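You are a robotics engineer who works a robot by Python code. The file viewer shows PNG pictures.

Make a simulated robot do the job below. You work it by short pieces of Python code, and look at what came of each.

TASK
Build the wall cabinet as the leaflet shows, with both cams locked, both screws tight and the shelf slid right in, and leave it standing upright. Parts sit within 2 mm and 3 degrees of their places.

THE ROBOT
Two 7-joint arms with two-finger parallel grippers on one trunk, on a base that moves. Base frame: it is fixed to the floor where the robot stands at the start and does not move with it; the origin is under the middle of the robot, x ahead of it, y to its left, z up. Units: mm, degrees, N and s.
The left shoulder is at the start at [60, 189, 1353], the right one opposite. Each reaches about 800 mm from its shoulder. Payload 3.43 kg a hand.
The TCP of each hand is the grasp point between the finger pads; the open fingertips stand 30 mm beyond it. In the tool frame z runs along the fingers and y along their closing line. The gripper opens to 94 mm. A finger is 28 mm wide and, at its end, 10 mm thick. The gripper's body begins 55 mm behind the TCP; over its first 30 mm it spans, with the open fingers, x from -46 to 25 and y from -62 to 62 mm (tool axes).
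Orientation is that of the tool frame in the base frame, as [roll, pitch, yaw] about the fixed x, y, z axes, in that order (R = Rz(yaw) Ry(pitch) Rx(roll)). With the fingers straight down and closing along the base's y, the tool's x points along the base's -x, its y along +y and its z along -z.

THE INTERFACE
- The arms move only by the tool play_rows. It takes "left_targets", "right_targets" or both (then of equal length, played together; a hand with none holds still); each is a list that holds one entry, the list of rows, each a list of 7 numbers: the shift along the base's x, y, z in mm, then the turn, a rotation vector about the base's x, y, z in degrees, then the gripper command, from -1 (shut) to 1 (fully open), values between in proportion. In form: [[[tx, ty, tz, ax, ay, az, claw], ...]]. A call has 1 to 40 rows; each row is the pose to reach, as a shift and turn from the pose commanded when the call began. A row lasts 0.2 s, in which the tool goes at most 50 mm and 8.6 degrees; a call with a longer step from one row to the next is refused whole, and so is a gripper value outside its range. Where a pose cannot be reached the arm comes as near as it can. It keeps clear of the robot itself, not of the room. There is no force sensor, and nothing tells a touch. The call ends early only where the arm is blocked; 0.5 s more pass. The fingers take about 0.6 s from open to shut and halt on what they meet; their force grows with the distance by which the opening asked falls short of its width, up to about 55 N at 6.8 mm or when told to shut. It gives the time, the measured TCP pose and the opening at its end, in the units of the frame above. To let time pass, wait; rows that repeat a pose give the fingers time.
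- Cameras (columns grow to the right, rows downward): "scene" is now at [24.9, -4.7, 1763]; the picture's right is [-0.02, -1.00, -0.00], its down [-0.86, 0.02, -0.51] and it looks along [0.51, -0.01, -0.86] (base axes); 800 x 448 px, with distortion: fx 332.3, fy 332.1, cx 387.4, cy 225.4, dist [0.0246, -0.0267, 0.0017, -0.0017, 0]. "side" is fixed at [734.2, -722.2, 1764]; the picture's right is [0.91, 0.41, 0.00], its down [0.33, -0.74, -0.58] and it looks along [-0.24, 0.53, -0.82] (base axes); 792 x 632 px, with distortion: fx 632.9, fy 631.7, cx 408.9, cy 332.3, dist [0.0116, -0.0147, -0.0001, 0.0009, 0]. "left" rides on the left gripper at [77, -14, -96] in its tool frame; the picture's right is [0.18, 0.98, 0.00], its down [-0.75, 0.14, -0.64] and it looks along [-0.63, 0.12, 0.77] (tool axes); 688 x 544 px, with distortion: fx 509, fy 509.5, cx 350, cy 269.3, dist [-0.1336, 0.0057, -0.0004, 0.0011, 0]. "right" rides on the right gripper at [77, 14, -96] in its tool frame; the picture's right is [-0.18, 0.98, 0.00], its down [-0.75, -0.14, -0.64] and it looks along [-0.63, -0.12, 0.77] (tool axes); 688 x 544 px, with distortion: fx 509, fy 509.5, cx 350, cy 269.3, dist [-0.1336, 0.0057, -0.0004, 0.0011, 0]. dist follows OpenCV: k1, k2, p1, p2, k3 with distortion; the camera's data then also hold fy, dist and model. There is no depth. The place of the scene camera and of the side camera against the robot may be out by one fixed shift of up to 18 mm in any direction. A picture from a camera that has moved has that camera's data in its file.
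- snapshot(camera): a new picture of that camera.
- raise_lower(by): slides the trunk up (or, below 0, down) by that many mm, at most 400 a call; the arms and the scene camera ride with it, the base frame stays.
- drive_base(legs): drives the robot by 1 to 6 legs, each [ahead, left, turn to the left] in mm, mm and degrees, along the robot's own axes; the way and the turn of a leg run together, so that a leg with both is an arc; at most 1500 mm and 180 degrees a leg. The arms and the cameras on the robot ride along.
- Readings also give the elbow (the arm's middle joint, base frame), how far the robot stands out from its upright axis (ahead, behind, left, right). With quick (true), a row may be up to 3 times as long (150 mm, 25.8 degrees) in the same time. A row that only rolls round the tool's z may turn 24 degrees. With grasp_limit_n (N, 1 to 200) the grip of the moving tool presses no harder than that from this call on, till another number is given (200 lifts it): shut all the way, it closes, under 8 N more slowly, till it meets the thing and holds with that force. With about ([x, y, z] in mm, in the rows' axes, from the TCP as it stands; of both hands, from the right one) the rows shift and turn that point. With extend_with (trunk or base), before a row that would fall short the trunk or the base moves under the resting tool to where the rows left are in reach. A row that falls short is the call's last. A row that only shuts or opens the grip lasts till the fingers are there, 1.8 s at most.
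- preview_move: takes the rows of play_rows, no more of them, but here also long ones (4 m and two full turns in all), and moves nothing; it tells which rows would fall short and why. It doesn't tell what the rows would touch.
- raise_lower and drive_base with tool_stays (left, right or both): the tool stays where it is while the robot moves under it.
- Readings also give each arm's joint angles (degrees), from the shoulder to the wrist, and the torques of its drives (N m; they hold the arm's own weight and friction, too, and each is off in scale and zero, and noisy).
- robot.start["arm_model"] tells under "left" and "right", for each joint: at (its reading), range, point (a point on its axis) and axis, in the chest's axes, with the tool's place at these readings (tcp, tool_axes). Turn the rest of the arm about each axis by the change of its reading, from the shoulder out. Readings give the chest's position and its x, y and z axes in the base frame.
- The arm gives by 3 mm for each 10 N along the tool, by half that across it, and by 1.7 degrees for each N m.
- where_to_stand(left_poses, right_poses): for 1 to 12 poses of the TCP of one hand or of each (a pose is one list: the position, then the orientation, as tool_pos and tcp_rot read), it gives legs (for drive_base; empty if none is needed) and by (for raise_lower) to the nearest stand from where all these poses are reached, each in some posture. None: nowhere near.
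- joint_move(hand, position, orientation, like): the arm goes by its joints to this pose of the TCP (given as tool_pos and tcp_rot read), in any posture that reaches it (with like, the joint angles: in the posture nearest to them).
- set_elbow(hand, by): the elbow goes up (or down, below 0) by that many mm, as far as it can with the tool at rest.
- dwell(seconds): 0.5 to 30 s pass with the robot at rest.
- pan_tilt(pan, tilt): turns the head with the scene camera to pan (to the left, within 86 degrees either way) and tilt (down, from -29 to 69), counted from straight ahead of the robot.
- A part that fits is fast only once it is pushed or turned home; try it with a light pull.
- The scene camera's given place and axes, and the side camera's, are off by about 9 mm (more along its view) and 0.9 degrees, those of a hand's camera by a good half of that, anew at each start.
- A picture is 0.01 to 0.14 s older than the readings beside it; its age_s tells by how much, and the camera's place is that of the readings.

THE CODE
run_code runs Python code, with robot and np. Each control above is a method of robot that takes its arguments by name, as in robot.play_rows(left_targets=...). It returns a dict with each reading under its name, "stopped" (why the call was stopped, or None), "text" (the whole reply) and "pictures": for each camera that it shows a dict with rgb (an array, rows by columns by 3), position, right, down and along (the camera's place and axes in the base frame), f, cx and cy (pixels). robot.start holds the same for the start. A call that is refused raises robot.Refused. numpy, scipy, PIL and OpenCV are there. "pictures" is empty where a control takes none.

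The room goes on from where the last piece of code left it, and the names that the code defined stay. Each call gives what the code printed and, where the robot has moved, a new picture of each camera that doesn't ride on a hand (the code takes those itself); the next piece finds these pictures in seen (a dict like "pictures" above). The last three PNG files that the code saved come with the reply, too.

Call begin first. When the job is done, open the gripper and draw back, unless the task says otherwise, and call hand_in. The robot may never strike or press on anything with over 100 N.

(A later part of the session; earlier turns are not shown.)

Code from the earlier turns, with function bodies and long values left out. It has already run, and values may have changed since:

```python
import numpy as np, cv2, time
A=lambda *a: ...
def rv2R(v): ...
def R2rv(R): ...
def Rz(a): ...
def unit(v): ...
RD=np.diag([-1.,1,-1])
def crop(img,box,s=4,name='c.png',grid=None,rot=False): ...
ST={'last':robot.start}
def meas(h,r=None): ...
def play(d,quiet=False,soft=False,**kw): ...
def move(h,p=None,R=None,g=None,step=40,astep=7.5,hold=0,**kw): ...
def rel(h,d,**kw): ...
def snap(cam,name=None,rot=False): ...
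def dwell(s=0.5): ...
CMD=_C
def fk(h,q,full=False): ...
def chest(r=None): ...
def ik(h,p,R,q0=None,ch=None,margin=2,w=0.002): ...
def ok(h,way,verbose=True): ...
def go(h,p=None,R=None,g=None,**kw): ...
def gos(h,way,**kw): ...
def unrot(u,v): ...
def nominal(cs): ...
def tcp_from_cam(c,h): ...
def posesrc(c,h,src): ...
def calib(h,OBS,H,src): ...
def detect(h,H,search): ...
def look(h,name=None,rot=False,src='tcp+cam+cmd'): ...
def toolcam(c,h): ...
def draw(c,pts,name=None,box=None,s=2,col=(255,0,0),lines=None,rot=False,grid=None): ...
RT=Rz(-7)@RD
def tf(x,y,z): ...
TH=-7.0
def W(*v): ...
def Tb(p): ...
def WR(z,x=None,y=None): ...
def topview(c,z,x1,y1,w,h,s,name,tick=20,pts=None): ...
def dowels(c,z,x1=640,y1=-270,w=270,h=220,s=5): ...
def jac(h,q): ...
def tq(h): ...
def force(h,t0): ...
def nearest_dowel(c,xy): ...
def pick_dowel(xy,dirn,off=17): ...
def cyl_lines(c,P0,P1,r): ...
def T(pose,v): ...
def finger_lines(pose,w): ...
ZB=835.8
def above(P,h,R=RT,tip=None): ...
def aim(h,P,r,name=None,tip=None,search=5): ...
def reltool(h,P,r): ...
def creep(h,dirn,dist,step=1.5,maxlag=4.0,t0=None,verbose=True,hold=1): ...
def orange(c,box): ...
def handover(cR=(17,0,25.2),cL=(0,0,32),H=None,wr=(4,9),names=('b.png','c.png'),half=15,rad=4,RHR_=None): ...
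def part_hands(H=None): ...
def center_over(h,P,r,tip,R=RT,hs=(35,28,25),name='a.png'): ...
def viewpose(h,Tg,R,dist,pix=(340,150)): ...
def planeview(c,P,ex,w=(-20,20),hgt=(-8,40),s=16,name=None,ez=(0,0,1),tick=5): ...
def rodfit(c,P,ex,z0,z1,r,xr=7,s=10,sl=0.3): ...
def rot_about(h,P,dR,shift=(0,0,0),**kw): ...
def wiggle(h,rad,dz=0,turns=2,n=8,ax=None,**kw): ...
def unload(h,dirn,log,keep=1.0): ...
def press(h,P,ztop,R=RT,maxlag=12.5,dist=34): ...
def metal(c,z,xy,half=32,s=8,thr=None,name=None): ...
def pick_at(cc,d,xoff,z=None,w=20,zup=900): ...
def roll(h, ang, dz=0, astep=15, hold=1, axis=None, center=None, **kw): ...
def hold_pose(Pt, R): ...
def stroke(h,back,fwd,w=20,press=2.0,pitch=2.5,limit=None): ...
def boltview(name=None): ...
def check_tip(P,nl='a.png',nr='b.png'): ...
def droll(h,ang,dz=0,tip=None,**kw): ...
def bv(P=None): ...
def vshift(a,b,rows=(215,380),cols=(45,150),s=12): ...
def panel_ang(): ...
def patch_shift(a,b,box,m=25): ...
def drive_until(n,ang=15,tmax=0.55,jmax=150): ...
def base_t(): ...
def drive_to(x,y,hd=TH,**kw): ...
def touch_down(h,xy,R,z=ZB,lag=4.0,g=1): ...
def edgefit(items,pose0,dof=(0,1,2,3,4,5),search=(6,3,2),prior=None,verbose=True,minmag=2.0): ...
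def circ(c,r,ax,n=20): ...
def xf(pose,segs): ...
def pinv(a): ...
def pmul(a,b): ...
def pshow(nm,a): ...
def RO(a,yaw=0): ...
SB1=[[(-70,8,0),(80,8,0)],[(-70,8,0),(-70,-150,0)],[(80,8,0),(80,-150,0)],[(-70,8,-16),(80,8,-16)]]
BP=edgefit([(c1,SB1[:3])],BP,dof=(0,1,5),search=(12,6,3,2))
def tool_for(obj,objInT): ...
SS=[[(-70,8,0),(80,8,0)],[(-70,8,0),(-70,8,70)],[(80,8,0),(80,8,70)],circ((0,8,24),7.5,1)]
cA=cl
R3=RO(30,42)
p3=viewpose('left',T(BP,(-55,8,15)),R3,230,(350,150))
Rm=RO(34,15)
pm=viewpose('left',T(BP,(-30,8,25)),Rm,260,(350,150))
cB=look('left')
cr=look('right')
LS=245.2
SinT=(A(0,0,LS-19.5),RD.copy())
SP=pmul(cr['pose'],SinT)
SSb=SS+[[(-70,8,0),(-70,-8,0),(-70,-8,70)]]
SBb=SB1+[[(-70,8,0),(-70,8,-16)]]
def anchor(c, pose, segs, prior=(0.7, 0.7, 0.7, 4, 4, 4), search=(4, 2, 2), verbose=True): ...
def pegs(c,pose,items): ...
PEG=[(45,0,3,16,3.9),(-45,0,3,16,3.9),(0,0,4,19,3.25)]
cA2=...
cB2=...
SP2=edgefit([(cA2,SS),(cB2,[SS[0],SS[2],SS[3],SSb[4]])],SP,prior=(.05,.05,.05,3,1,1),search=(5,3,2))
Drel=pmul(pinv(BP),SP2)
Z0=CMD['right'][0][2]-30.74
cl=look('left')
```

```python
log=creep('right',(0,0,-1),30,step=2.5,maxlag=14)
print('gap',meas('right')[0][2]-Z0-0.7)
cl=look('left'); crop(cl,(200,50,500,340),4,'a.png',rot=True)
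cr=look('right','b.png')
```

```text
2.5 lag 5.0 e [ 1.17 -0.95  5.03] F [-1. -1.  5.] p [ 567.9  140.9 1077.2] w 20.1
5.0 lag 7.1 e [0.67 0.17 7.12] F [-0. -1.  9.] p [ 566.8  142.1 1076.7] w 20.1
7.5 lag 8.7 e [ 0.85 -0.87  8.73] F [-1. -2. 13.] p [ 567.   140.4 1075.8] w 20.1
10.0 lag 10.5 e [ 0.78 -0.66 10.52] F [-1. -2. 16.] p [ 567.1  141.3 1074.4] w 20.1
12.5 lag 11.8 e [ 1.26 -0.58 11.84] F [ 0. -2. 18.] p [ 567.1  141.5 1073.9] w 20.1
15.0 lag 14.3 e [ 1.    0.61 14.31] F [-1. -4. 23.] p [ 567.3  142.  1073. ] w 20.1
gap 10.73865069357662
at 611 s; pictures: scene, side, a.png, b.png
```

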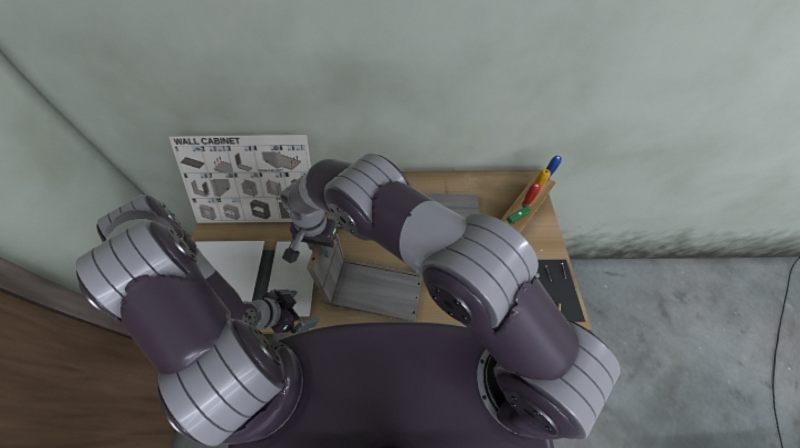

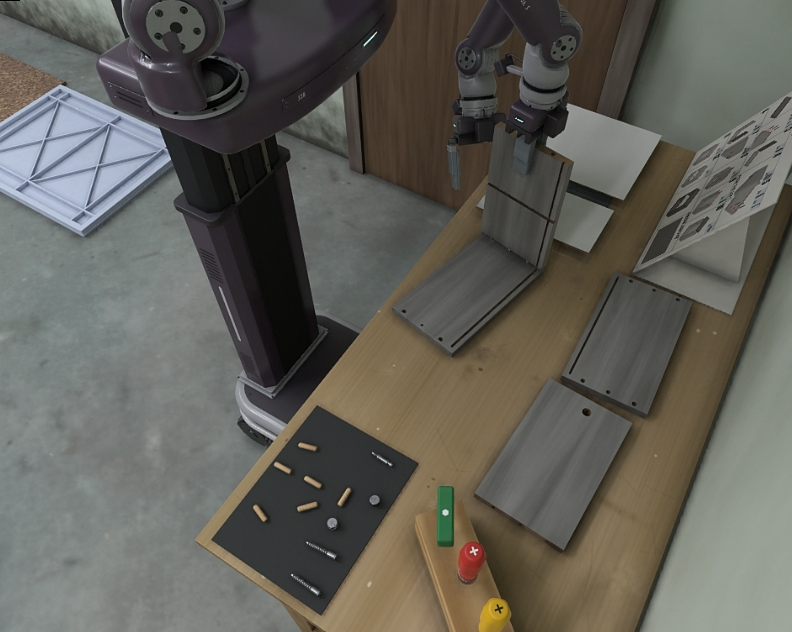

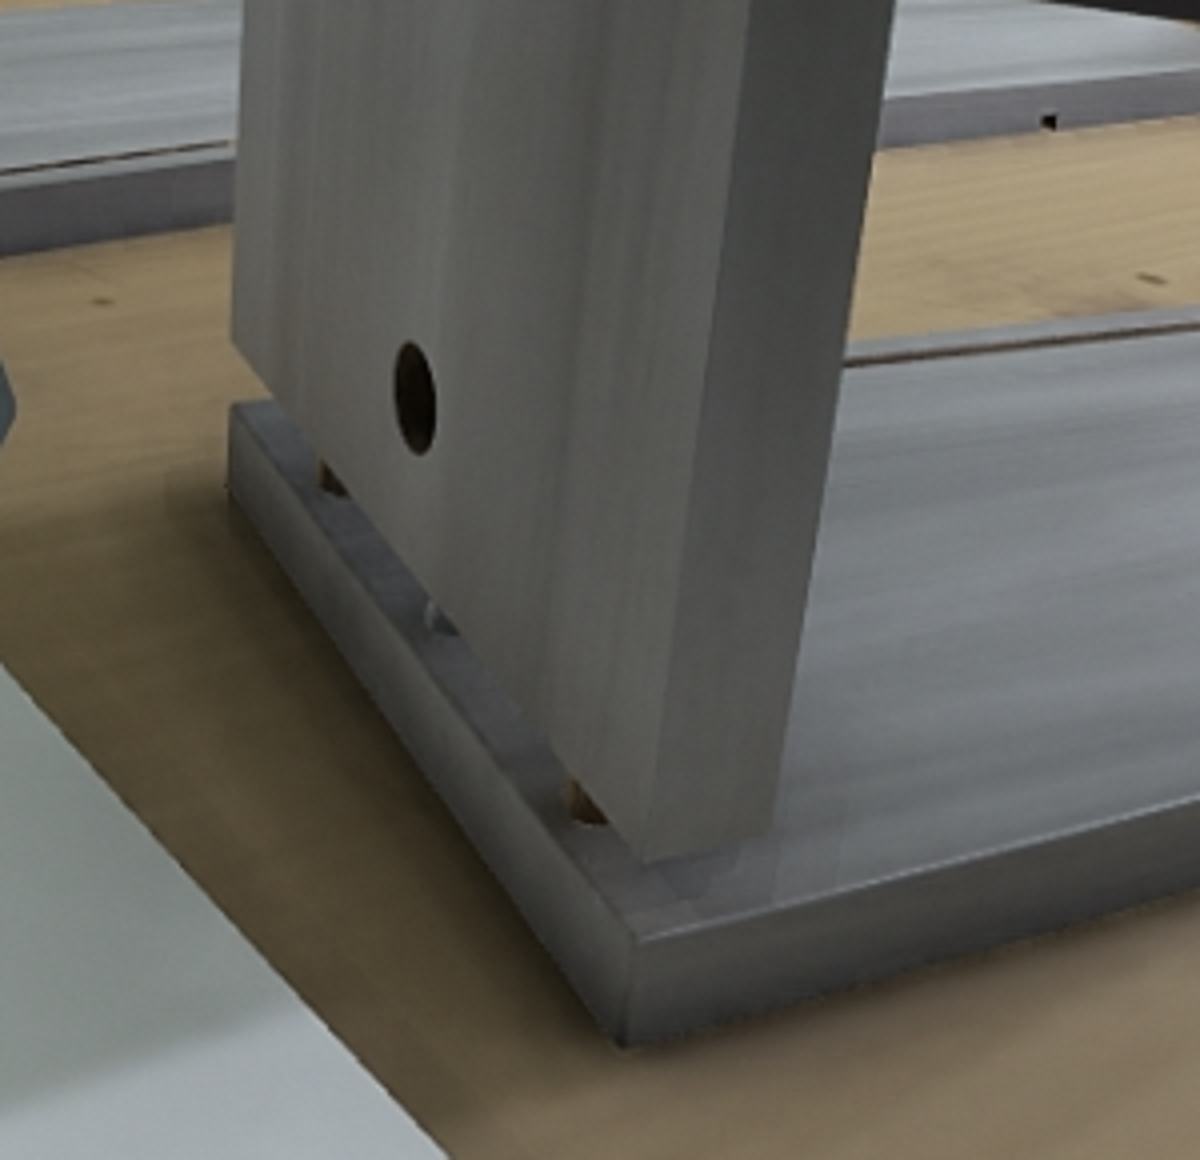

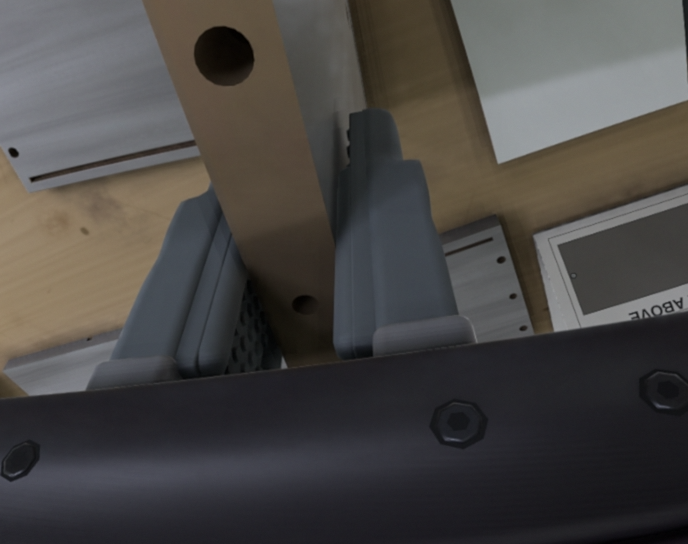

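```python
print(ST['last']['chest position'],tq('right'))
log=creep('right',(0,0,-1),24,step=2,maxlag=22)
print('gap',meas('right')[0][2]-Z0-0.7,ST['last']['chest position'],tq('right'))
cl=look('left'); crop(cl,(200,50,500,340),4,'a.png',rot=True)
cr=look('right','b.png')
```

```text
[156.7, 22.5, 1391.0] [-1.59 -3.37 -1.91  0.56  0.48 -0.63 -0.06]
2.0 lag 15.7 e [ 1.99  0.37 15.65] F [ 1. -0.  1.] p [ 568.3  142.3 1073. ] w 20.1
4.0 lag 16.5 e [ 2.06  0.   16.49] F [1. 0. 3.] p [ 568.5  141.3 1071.5] w 20.1
6.0 lag 18.2 e [ 2.06  0.07 18.18] F [ 0. -1.  7.] p [ 568.5  141.4 1071.2] w 20.1
8.0 lag 20.2 e [ 1.32  0.24 20.24] F [ 0. -1.  9.] p [ 568.2  141.7 1072.1] w 20.1
10.0 lag 20.4 e [ 1.25  0.68 20.42] F [ 1. -2. 13.] p [ 567.7  142.5 1069.9] w 20.1
12.0 lag 22.3 e [ 1.34  0.95 22.26] F [ 0. -2. 16.] p [ 567.9  142.9 1069.4] w 20.1
gap 7.13865069357671 [155.8, 20.3, 1390.8] [-2.41  3.64  3.62  3.21  0.7  -1.33 -0.04]
at 614 s; pictures: scene, side, a.png, b.png
```

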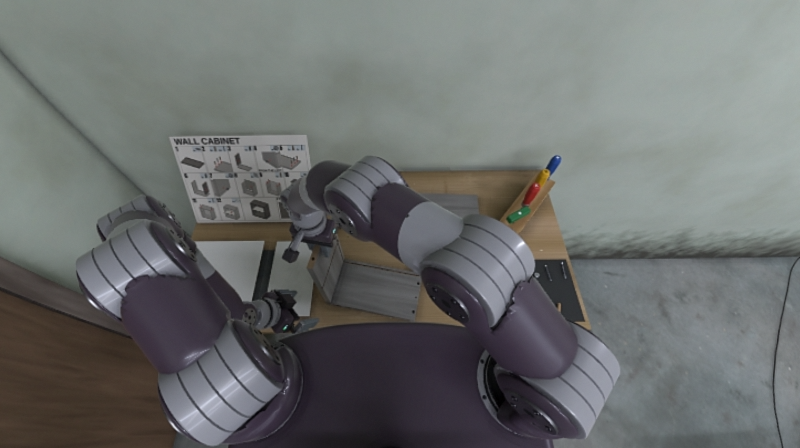

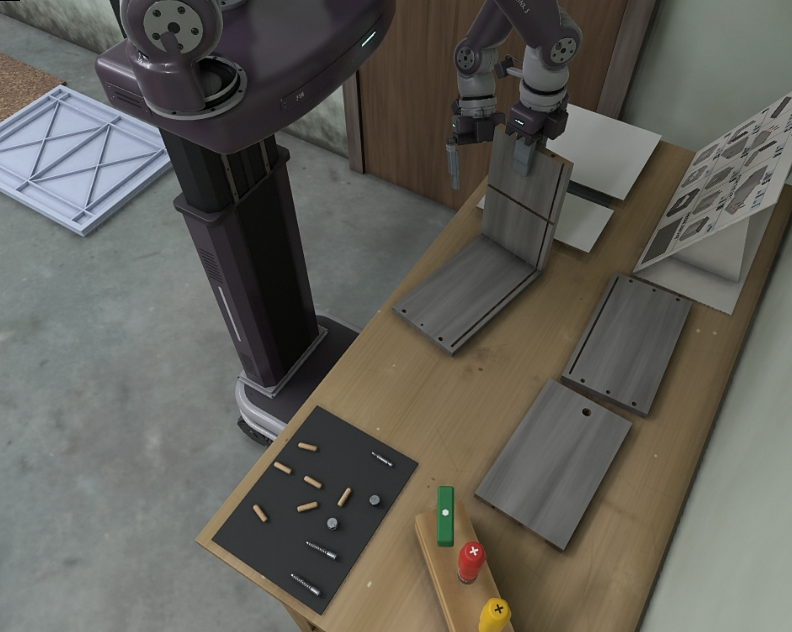

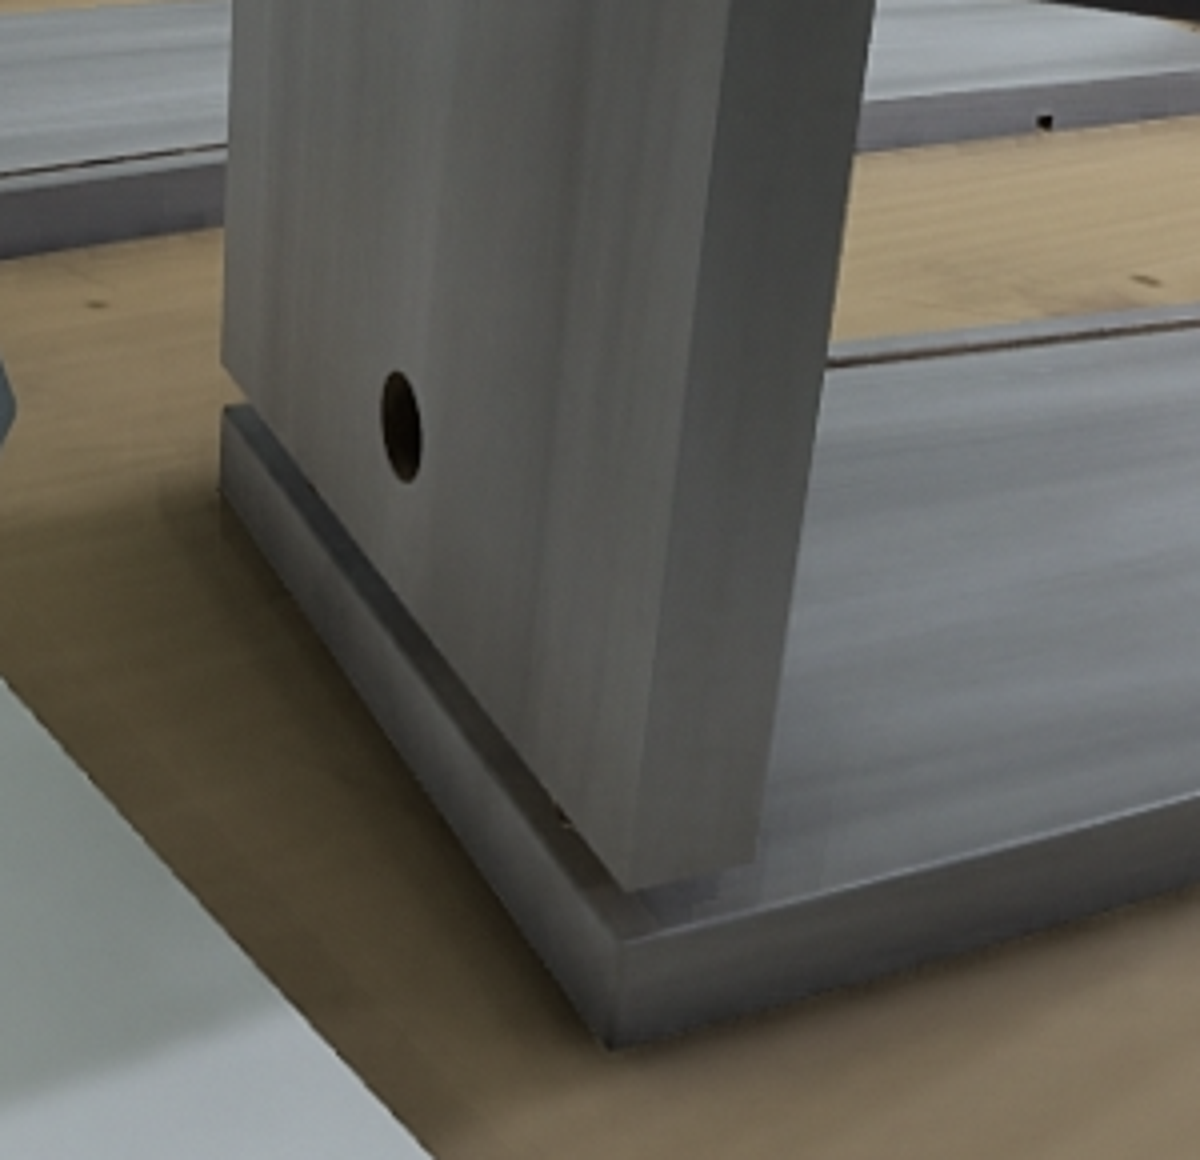

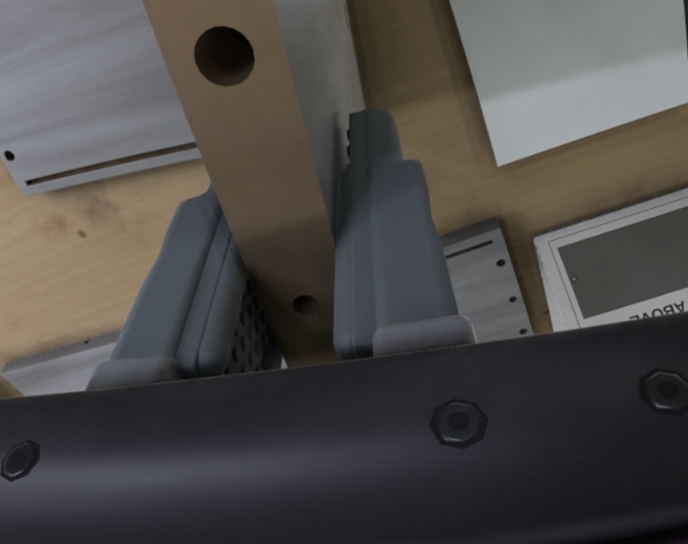

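```python
def fkw(h):
    P_,R_=fk(h,A(ST['last'][h+'_joint angles'])); cp,cR=chest(); return cp+cR@P_
print('loaded: fk',fkw('right'),'meas',meas('right')[0],'cmd',CMD['right'][0],ST['last']['right_joint angles'],ST['last']['chest axes'],tq('right'))
for i in range(4):
    rel('right',(0,0,5.3),step=3,hold=2,quiet=True)
    print('fk',fkw('right'),'meas',meas('right')[0],'cmd',CMD['right'][0],ST['last']['right_joint angles'],ST['last']['chest position'],tq('right'))
```

```text
loaded: fk [ 568.01  143.94 1069.78] meas [ 567.9  142.9 1069.4] cmd [ 566.82  141.52 1047.3 ] [-46.9, 55.8, 29.6, 54.6, 0.3, 40.4, 59.3] [[0.9927, -0.1204, 0.0018], [0.1204, 0.9927, 0.0005], [-0.0018, -0.0003, 1.0]] [-2.41  3.64  3.62  3.21  0.7  -1.33 -0.04]
fk [ 568.13  142.97 1071.  ] meas [ 567.7  142.2 1069.4] cmd [ 566.82  141.52 1052.6 ] [-46.8, 55.1, 30.1, 55.3, 0.5, 39.7, 59.1] [157.5, 21.0, 1392.1] [-1.86 -1.59  0.01  1.37  0.23 -0.81  0.07]
fk [ 566.57  143.79 1069.47] meas [ 567.9  141.3 1068.9] cmd [ 566.82  141.52 1057.9 ] [-46.8, 54.7, 30.4, 55.7, 0.5, 39.3, 59.1] [157.1, 22.7, 1390.8] [-1.56 -5.64 -3.88 -0.41  0.46 -0.35 -0.12]
fk [ 566.96  143.71 1069.53] meas [ 567.8  141.1 1068.9] cmd [ 566.82  141.52 1063.2 ] [-46.9, 54.2, 30.7, 56.1, 0.4, 39.0, 59.2] [159.0, 23.0, 1390.3] [ -1.1  -10.21  -7.18  -1.79   0.36   0.01  -0.07]
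fk [ 566.16  141.67 1070.32] meas [ 566.4  140.7 1070.3] cmd [ 566.82  141.52 1068.5 ] [-46.9, 53.5, 31.1, 56.9, 0.3, 38.4, 59.3] [160.1, 22.8, 1390.8] [ -0.35 -16.91 -11.55  -3.86  -0.21   0.09  -0.03]
at 618 s; pictures: scene, side
```

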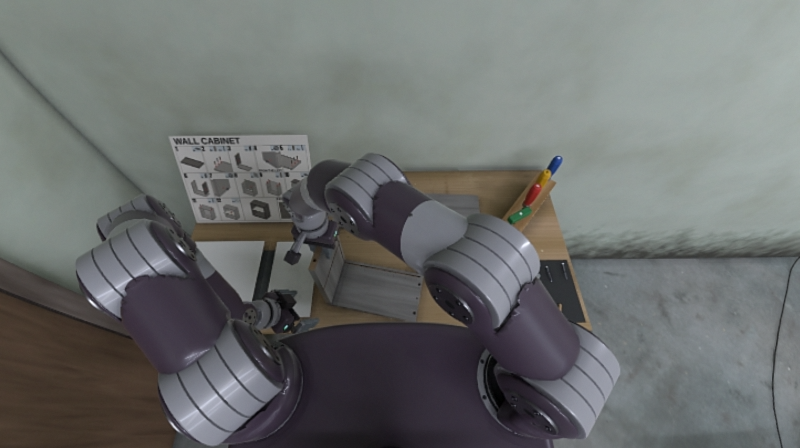

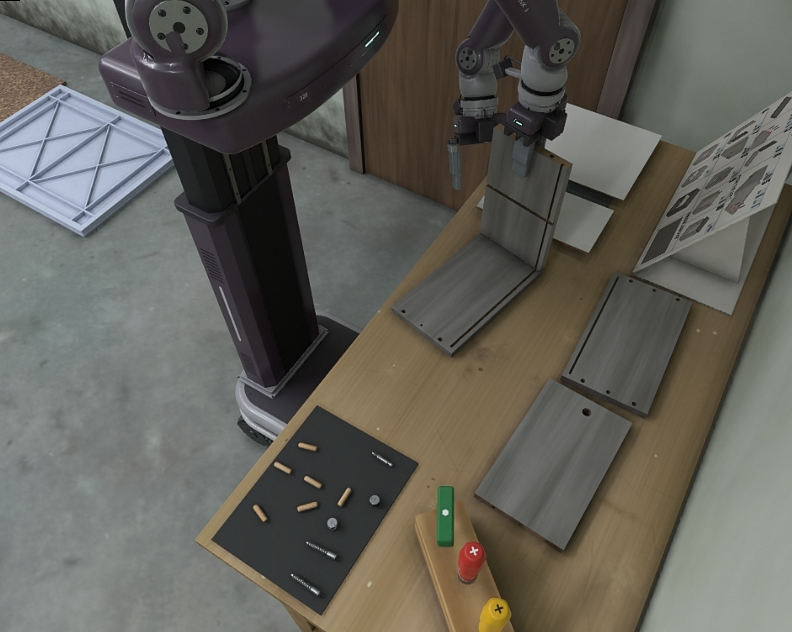

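```python
def push(h,dirn,dist,fmax,t0,step=2,until=None,stall=None):
    dirn=unit(dirn); p0=CMD[h][0].copy(); n=int(np.ceil(dist/step)); log=[]
    for i in range(1,n+1):
        move(h,p0+dirn*dist*i/n,quiet=True,hold=1)
        p,R=meas(h); F=force(h,t0); lag=-(p-CMD[h][0])@dirn; f=-F@dirn; log.append((p@dirn,lag,f))
        print('lag %.1f f %.0f'%(lag,f),'F',F.round(0),'p',p)
        if f>fmax or (until and until(p,f,log)): break
    return log
t0=tq('right')+A(0,-0.8,-0.5,-0.1,0,0,0)
rel('right',(0,0,-18),step=3,quiet=True)
log=push('right',(0,0,-1),30,78,t0)
print('gap',meas('right')[0][2]-Z0-0.7)
cl=look('left'); crop(cl,(200,50,500,340),4,'a.png',rot=True)
cr=look('right','b.png')
rel('right',(0,0,log[-1][1]-2),step=4)
```

```text
lag 20.0 f 43 F [-2. -5. 43.] p [ 568.3  141.5 1068.5]
lag 22.9 f 46 F [-2. -5. 46.] p [ 568.2  143.8 1069.4]
lag 24.4 f 49 F [-3. -6. 49.] p [ 568.3  144.  1068.9]
PROBLEM stopped in row 2 (right hand): the arm was blocked; the commanded pose is now the measured one []
right pos [ 574.7  147.2 1069.1] rpy [-179.5   -0.3  160.4] w 20.1 | dpos [ 7.88  5.68 26.6 ] drot [-0.47  0.17 -0.14] | J [-47.  56.  29.  54.  -0.  41.  60.] t 621.7 STOP stopped in row 2 (right hand): the arm was blocked; the commanded pose is now the measured one
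Traceback (most recent call last):
  File "code86", line 12, in <module>
    log=push('right',(0,0,-1),30,78,t0)
  File "code86", line 5, in push
    move(h,p0+dirn*dist*i/n,quiet=True,hold=1)
    ~~~~^^^^^^^^^^^^^^^^^^^^^^^^^^^^^^^^^^^^^^
Stop: stopped in row 2 (right hand): the arm was blocked; the commanded pose is now the measured one[]
at 622 s; pictures: scene, side
```

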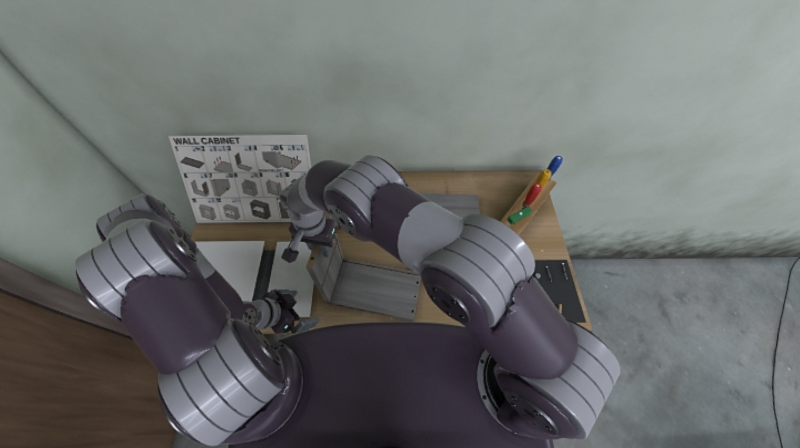

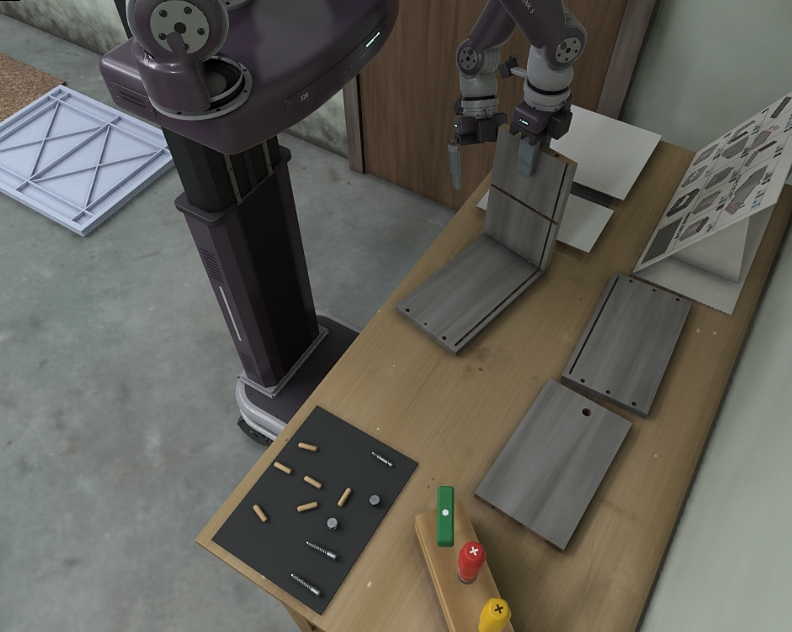

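```python
cl=look('left'); crop(cl,(200,50,500,340),3,'a.png',rot=True)
go('left',W(430,430,1010),RO(30,20),quiet=True)
p,R=meas('right'); print(Tb(p),R2rv(R@RT.T))
CMD['right'][1]=R
Rend=Rz(90)@RT
p0=CMD['right'][0].copy(); R0=CMD['right'][1].copy(); yaw0=R2rv(R0@RT.T)[2]
cen0=p0+Rz(TH+yaw0)@A(5,-127,0); cen1=W(567,65,p0[2]); tilt=Rz(-yaw0)@R0@RT.T
ps=[]
for i in range(1,29):
    s_=i/28; yw=yaw0+(90-yaw0)*s_; cen=cen0+(cen1-cen0)*s_
    ps.append((cen-Rz(TH+yw)@A(5,-127,0),Rz(yw)@rv2R(R2rv(tilt)*max(0,1-4*s_))@RT,-1))
print(ok('right',[(q[0],q[1]) for q in ps[3::4]]))
play({'right':ps+[ps[-1]]*4})
```

```text
[ 551.01  214.95 1068.7 ] [ -0.13   0.34 -12.5 ]
True
right pos [ 441.3    4.2 1068.3] rpy [179.9  -0.5 -97.1] w 20.1 | dpos [-2.73 -1.73 -0.8 ] drot [-0.48  0.16 -0.1 ] | J [-42.  24.  53.  94.  -1.   9. -46.] t 629.9
at 630 s; pictures: scene, side, a.png
```

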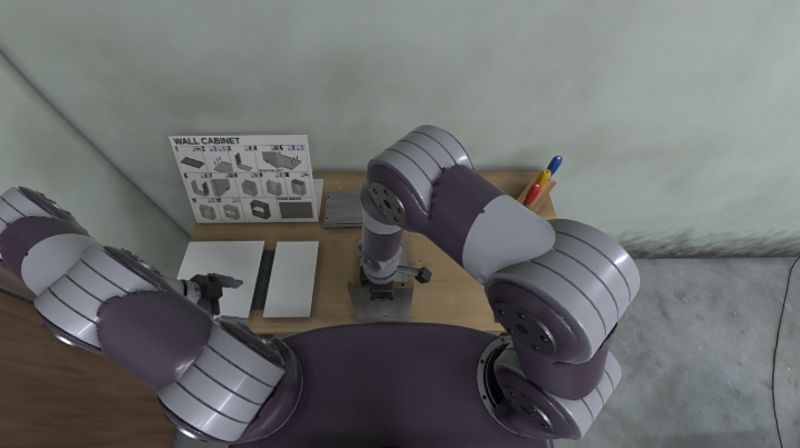

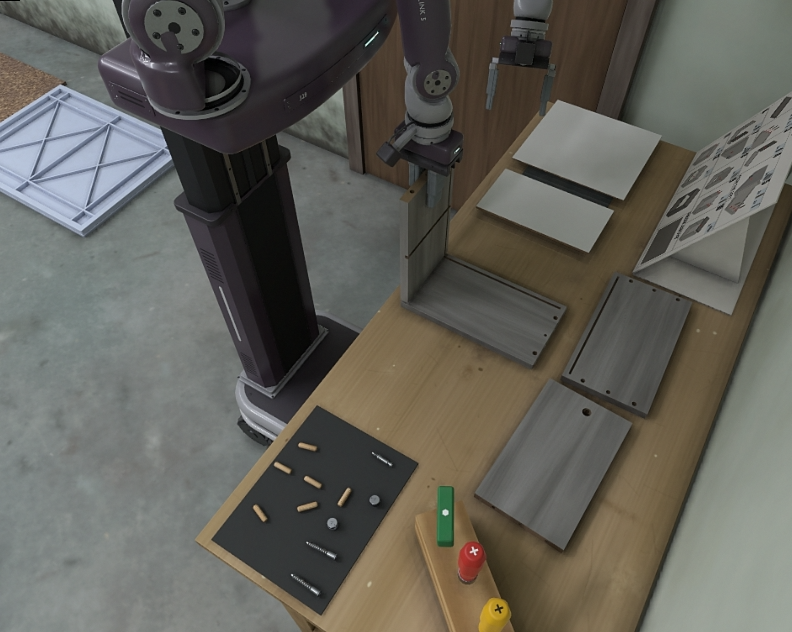

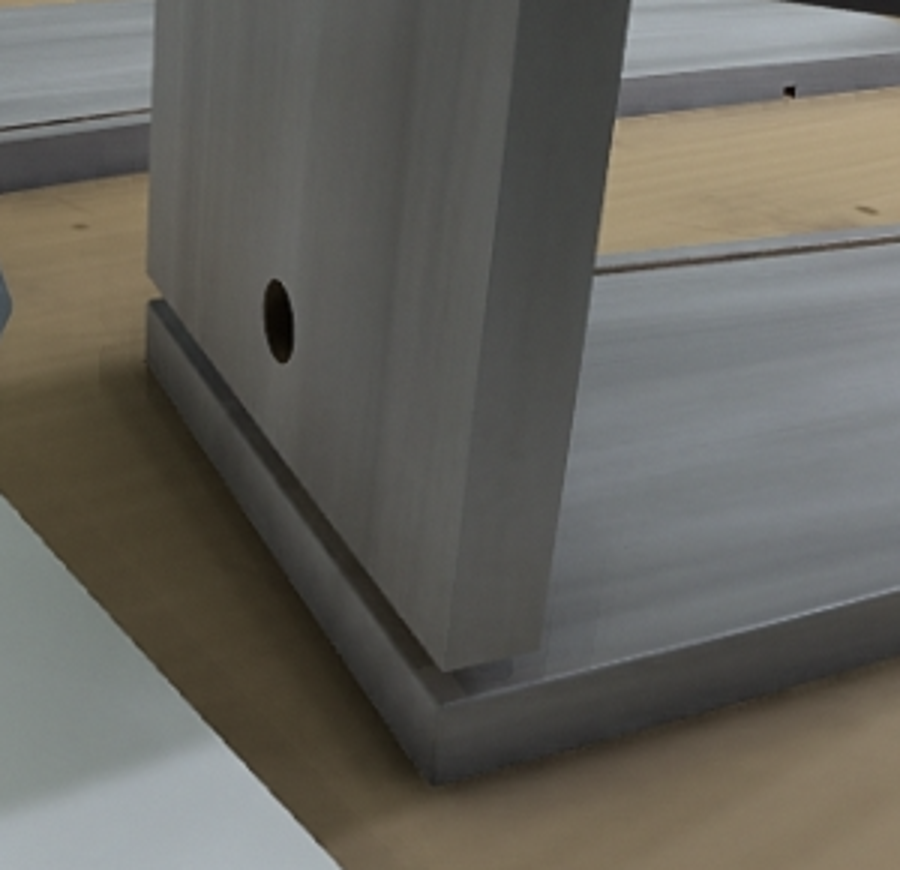

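```python
dwell(1); t0=tq('right'); print(Z0+0.7,meas('right')[0])
rel('right',(0,0,-6),step=3,quiet=True)
log=push('right',(0,0,-1),24,78,t0,step=1.5,until=lambda p,f,l: l[-1][1]>22)
print('gap',meas('right')[0][2]-Z0-0.7)
cr=look('right','b.png')
rel('right',(0,0,log[-1][1]-1),step=4)
crop(snap('side'),(380,230,480,330),8,'a.png')
```

```text
1062.2613493064234 [ 441.3    4.1 1068.3]
lag 6.5 f 24 F [-1. -1. 24.] p [ 441.3    4.6 1068.1]
lag 7.9 f 26 F [-1. -1. 26.] p [ 441.3    4.7 1068. ]
lag 10.3 f 33 F [-2. -2. 33.] p [ 440.4    3.7 1068.9]
lag 11.5 f 35 F [-1. -2. 35.] p [ 440.3    3.9 1068.6]
lag 12.8 f 37 F [-1. -2. 37.] p [ 440.3    4.1 1068.4]
lag 12.5 f 42 F [-1. -2. 42.] p [ 440.9    5.2 1066.6]
lag 13.7 f 42 F [-1. -3. 42.] p [ 441.     5.2 1066.3]
lag 14.5 f 50 F [-2. -3. 50.] p [ 441.3    4.7 1065.6]
lag 15.7 f 49 F [-1. -2. 49.] p [ 441.3    4.9 1065.3]
PROBLEM stopped in row 2 (right hand): the arm was blocked; the commanded pose is now the measured one []
right pos [ 446.     5.7 1065.7] rpy [-180.    -0.1  -97. ] w 20.1 | dpos [ 1.97 -0.23 17.6 ] drot [-0.1   0.01  0.  ] | J [-42.  25.  53.  93.   0.   8. -48.] t 637.0 STOP stopped in row 2 (right hand): the arm was blocked; the commanded pose is now the measured one
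Traceback (most recent call last):
  File "code88", line 4, in <module>
    log=push('right',(0,0,-1),24,78,t0,step=1.5,until=lambda p,f,l: l[-1][1]>22)
  File "code86", line 5, in push
    move(h,p0+dirn*dist*i/n,quiet=True,hold=1)
    ~~~~^^^^^^^^^^^^^^^^^^^^^^^^^^^^^^^^^^^^^^
Stop: stopped in row 2 (right hand): the arm was blocked; the commanded pose is now the measured one[]
at 637 s; pictures: scene, side
```

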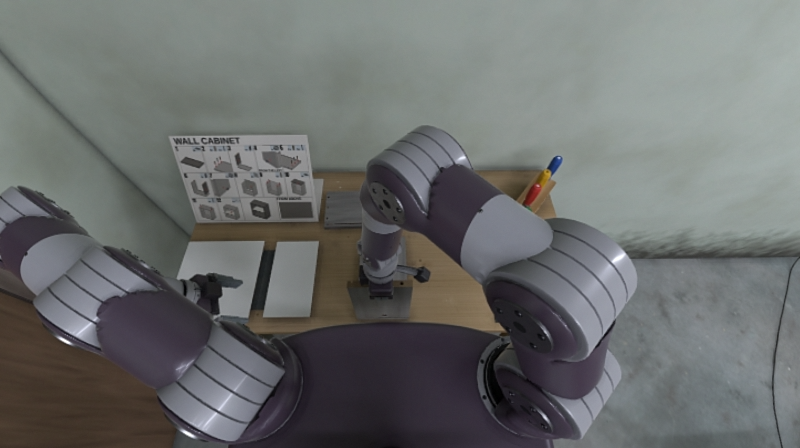

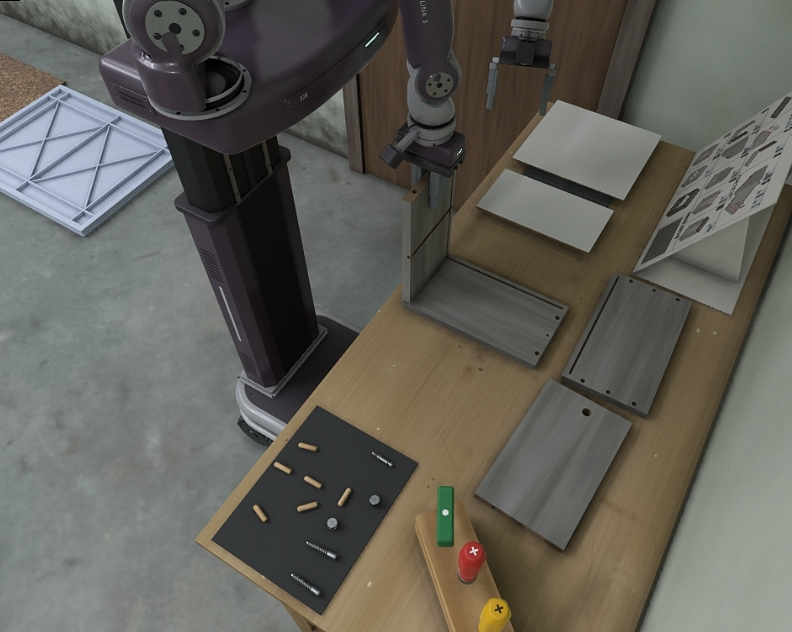

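```python
p,R=meas('right'); BP=(A(p[0],p[1],ZB),Rz(R2rv(R@RD.T)[2]) if False else Rz(TH+90)); pshow('B',BP)
R4=RO(32,35); p4=viewpose('left',T(BP,(55,8,12)),R4,230,(350,150)); print(Tb(p4),ik('left',p4,R4))
gos('left',[(W(380,330,980),R4),(p4,R4)],hold=4,step=25)
cl=look('left'); crop(cl,(200,50,500,340),3,'a.png',rot=True)
CMD['right'][1]=Rz(90)@RT
t0=tq('right')
log=push('right',(0,0,-1),15,41,t0,step=3)
pr=CMD['right'][0].copy(); Rr=CMD['right'][1].copy(); piv=A(pr[0],pr[1],ZB)
for amp in (0.7,1.2):
    ps=[]
    for i in range(16):
        dR=rv2R(W(1,0,0)*amp*np.sin(2*np.pi*i/8)); ps.append((pr,dR@Rr,-1))
    play({'right':ps+[(pr,Rr,-1)]*2},soft=True); print(force('right',t0))
cl=look('left'); crop(cl,(200,50,500,340),3,'b.png',rot=True)
```

```text
B table pos [441.98  60.01 835.8 ] rotvec [ 0.  0. 90.]
[379.95 182.82 922.72] (array([ 20.46,  78.33,  40.97, 105.41, -36.38, -59.39, -52.57]), 0.0003798032239476333)
left pos [399.5 134.4 921.3] rpy [-179.9   31.9  118.2] w 94.2 | dpos [ 0.1  -0.75 -1.42] drot [0.05 0.12 0.15] | J [ 21.  69.  56.  94. -39. -55. -49.] t 640.6 
lag 2.6 f 9 F [-0. -2.  9.] p [ 444.2    6.2 1065.3]
lag 5.6 f 13 F [ 0. -4. 13.] p [ 444.2    6.5 1065.3]
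lag 8.4 f 22 F [-1. -3. 22.] p [ 444.2    6.6 1065.1]
lag 11.3 f 28 F [-0. -4. 28.] p [ 444.2    6.7 1065. ]
lag 14.5 f 36 F [-0. -5. 36.] p [ 444.1    6.7 1065.2]
right pos [ 444.5    7.3 1062.3] rpy [-179.9   -0.1  -97.3] w 20.2 | dpos [-1.5  1.6 11.6] drot [-0.11 -0.09 -0.3 ] | J [-43.  27.  52.  93.  -1.   8. -46.] t 647.0 
[-0.56 -2.26 31.38]
right pos [ 443.9    5.7 1061.2] rpy [180.    0.  -97.3] w 20.1 | dpos [-2.1  0.  10.5] drot [ 0.   0.  -0.3] | J [-42.  35.  45.  96.   0.   4. -48.] t 650.8 
[ 1.35 -3.21 24.17]
at 651 s; pictures: scene, side, a.png, b.png
```

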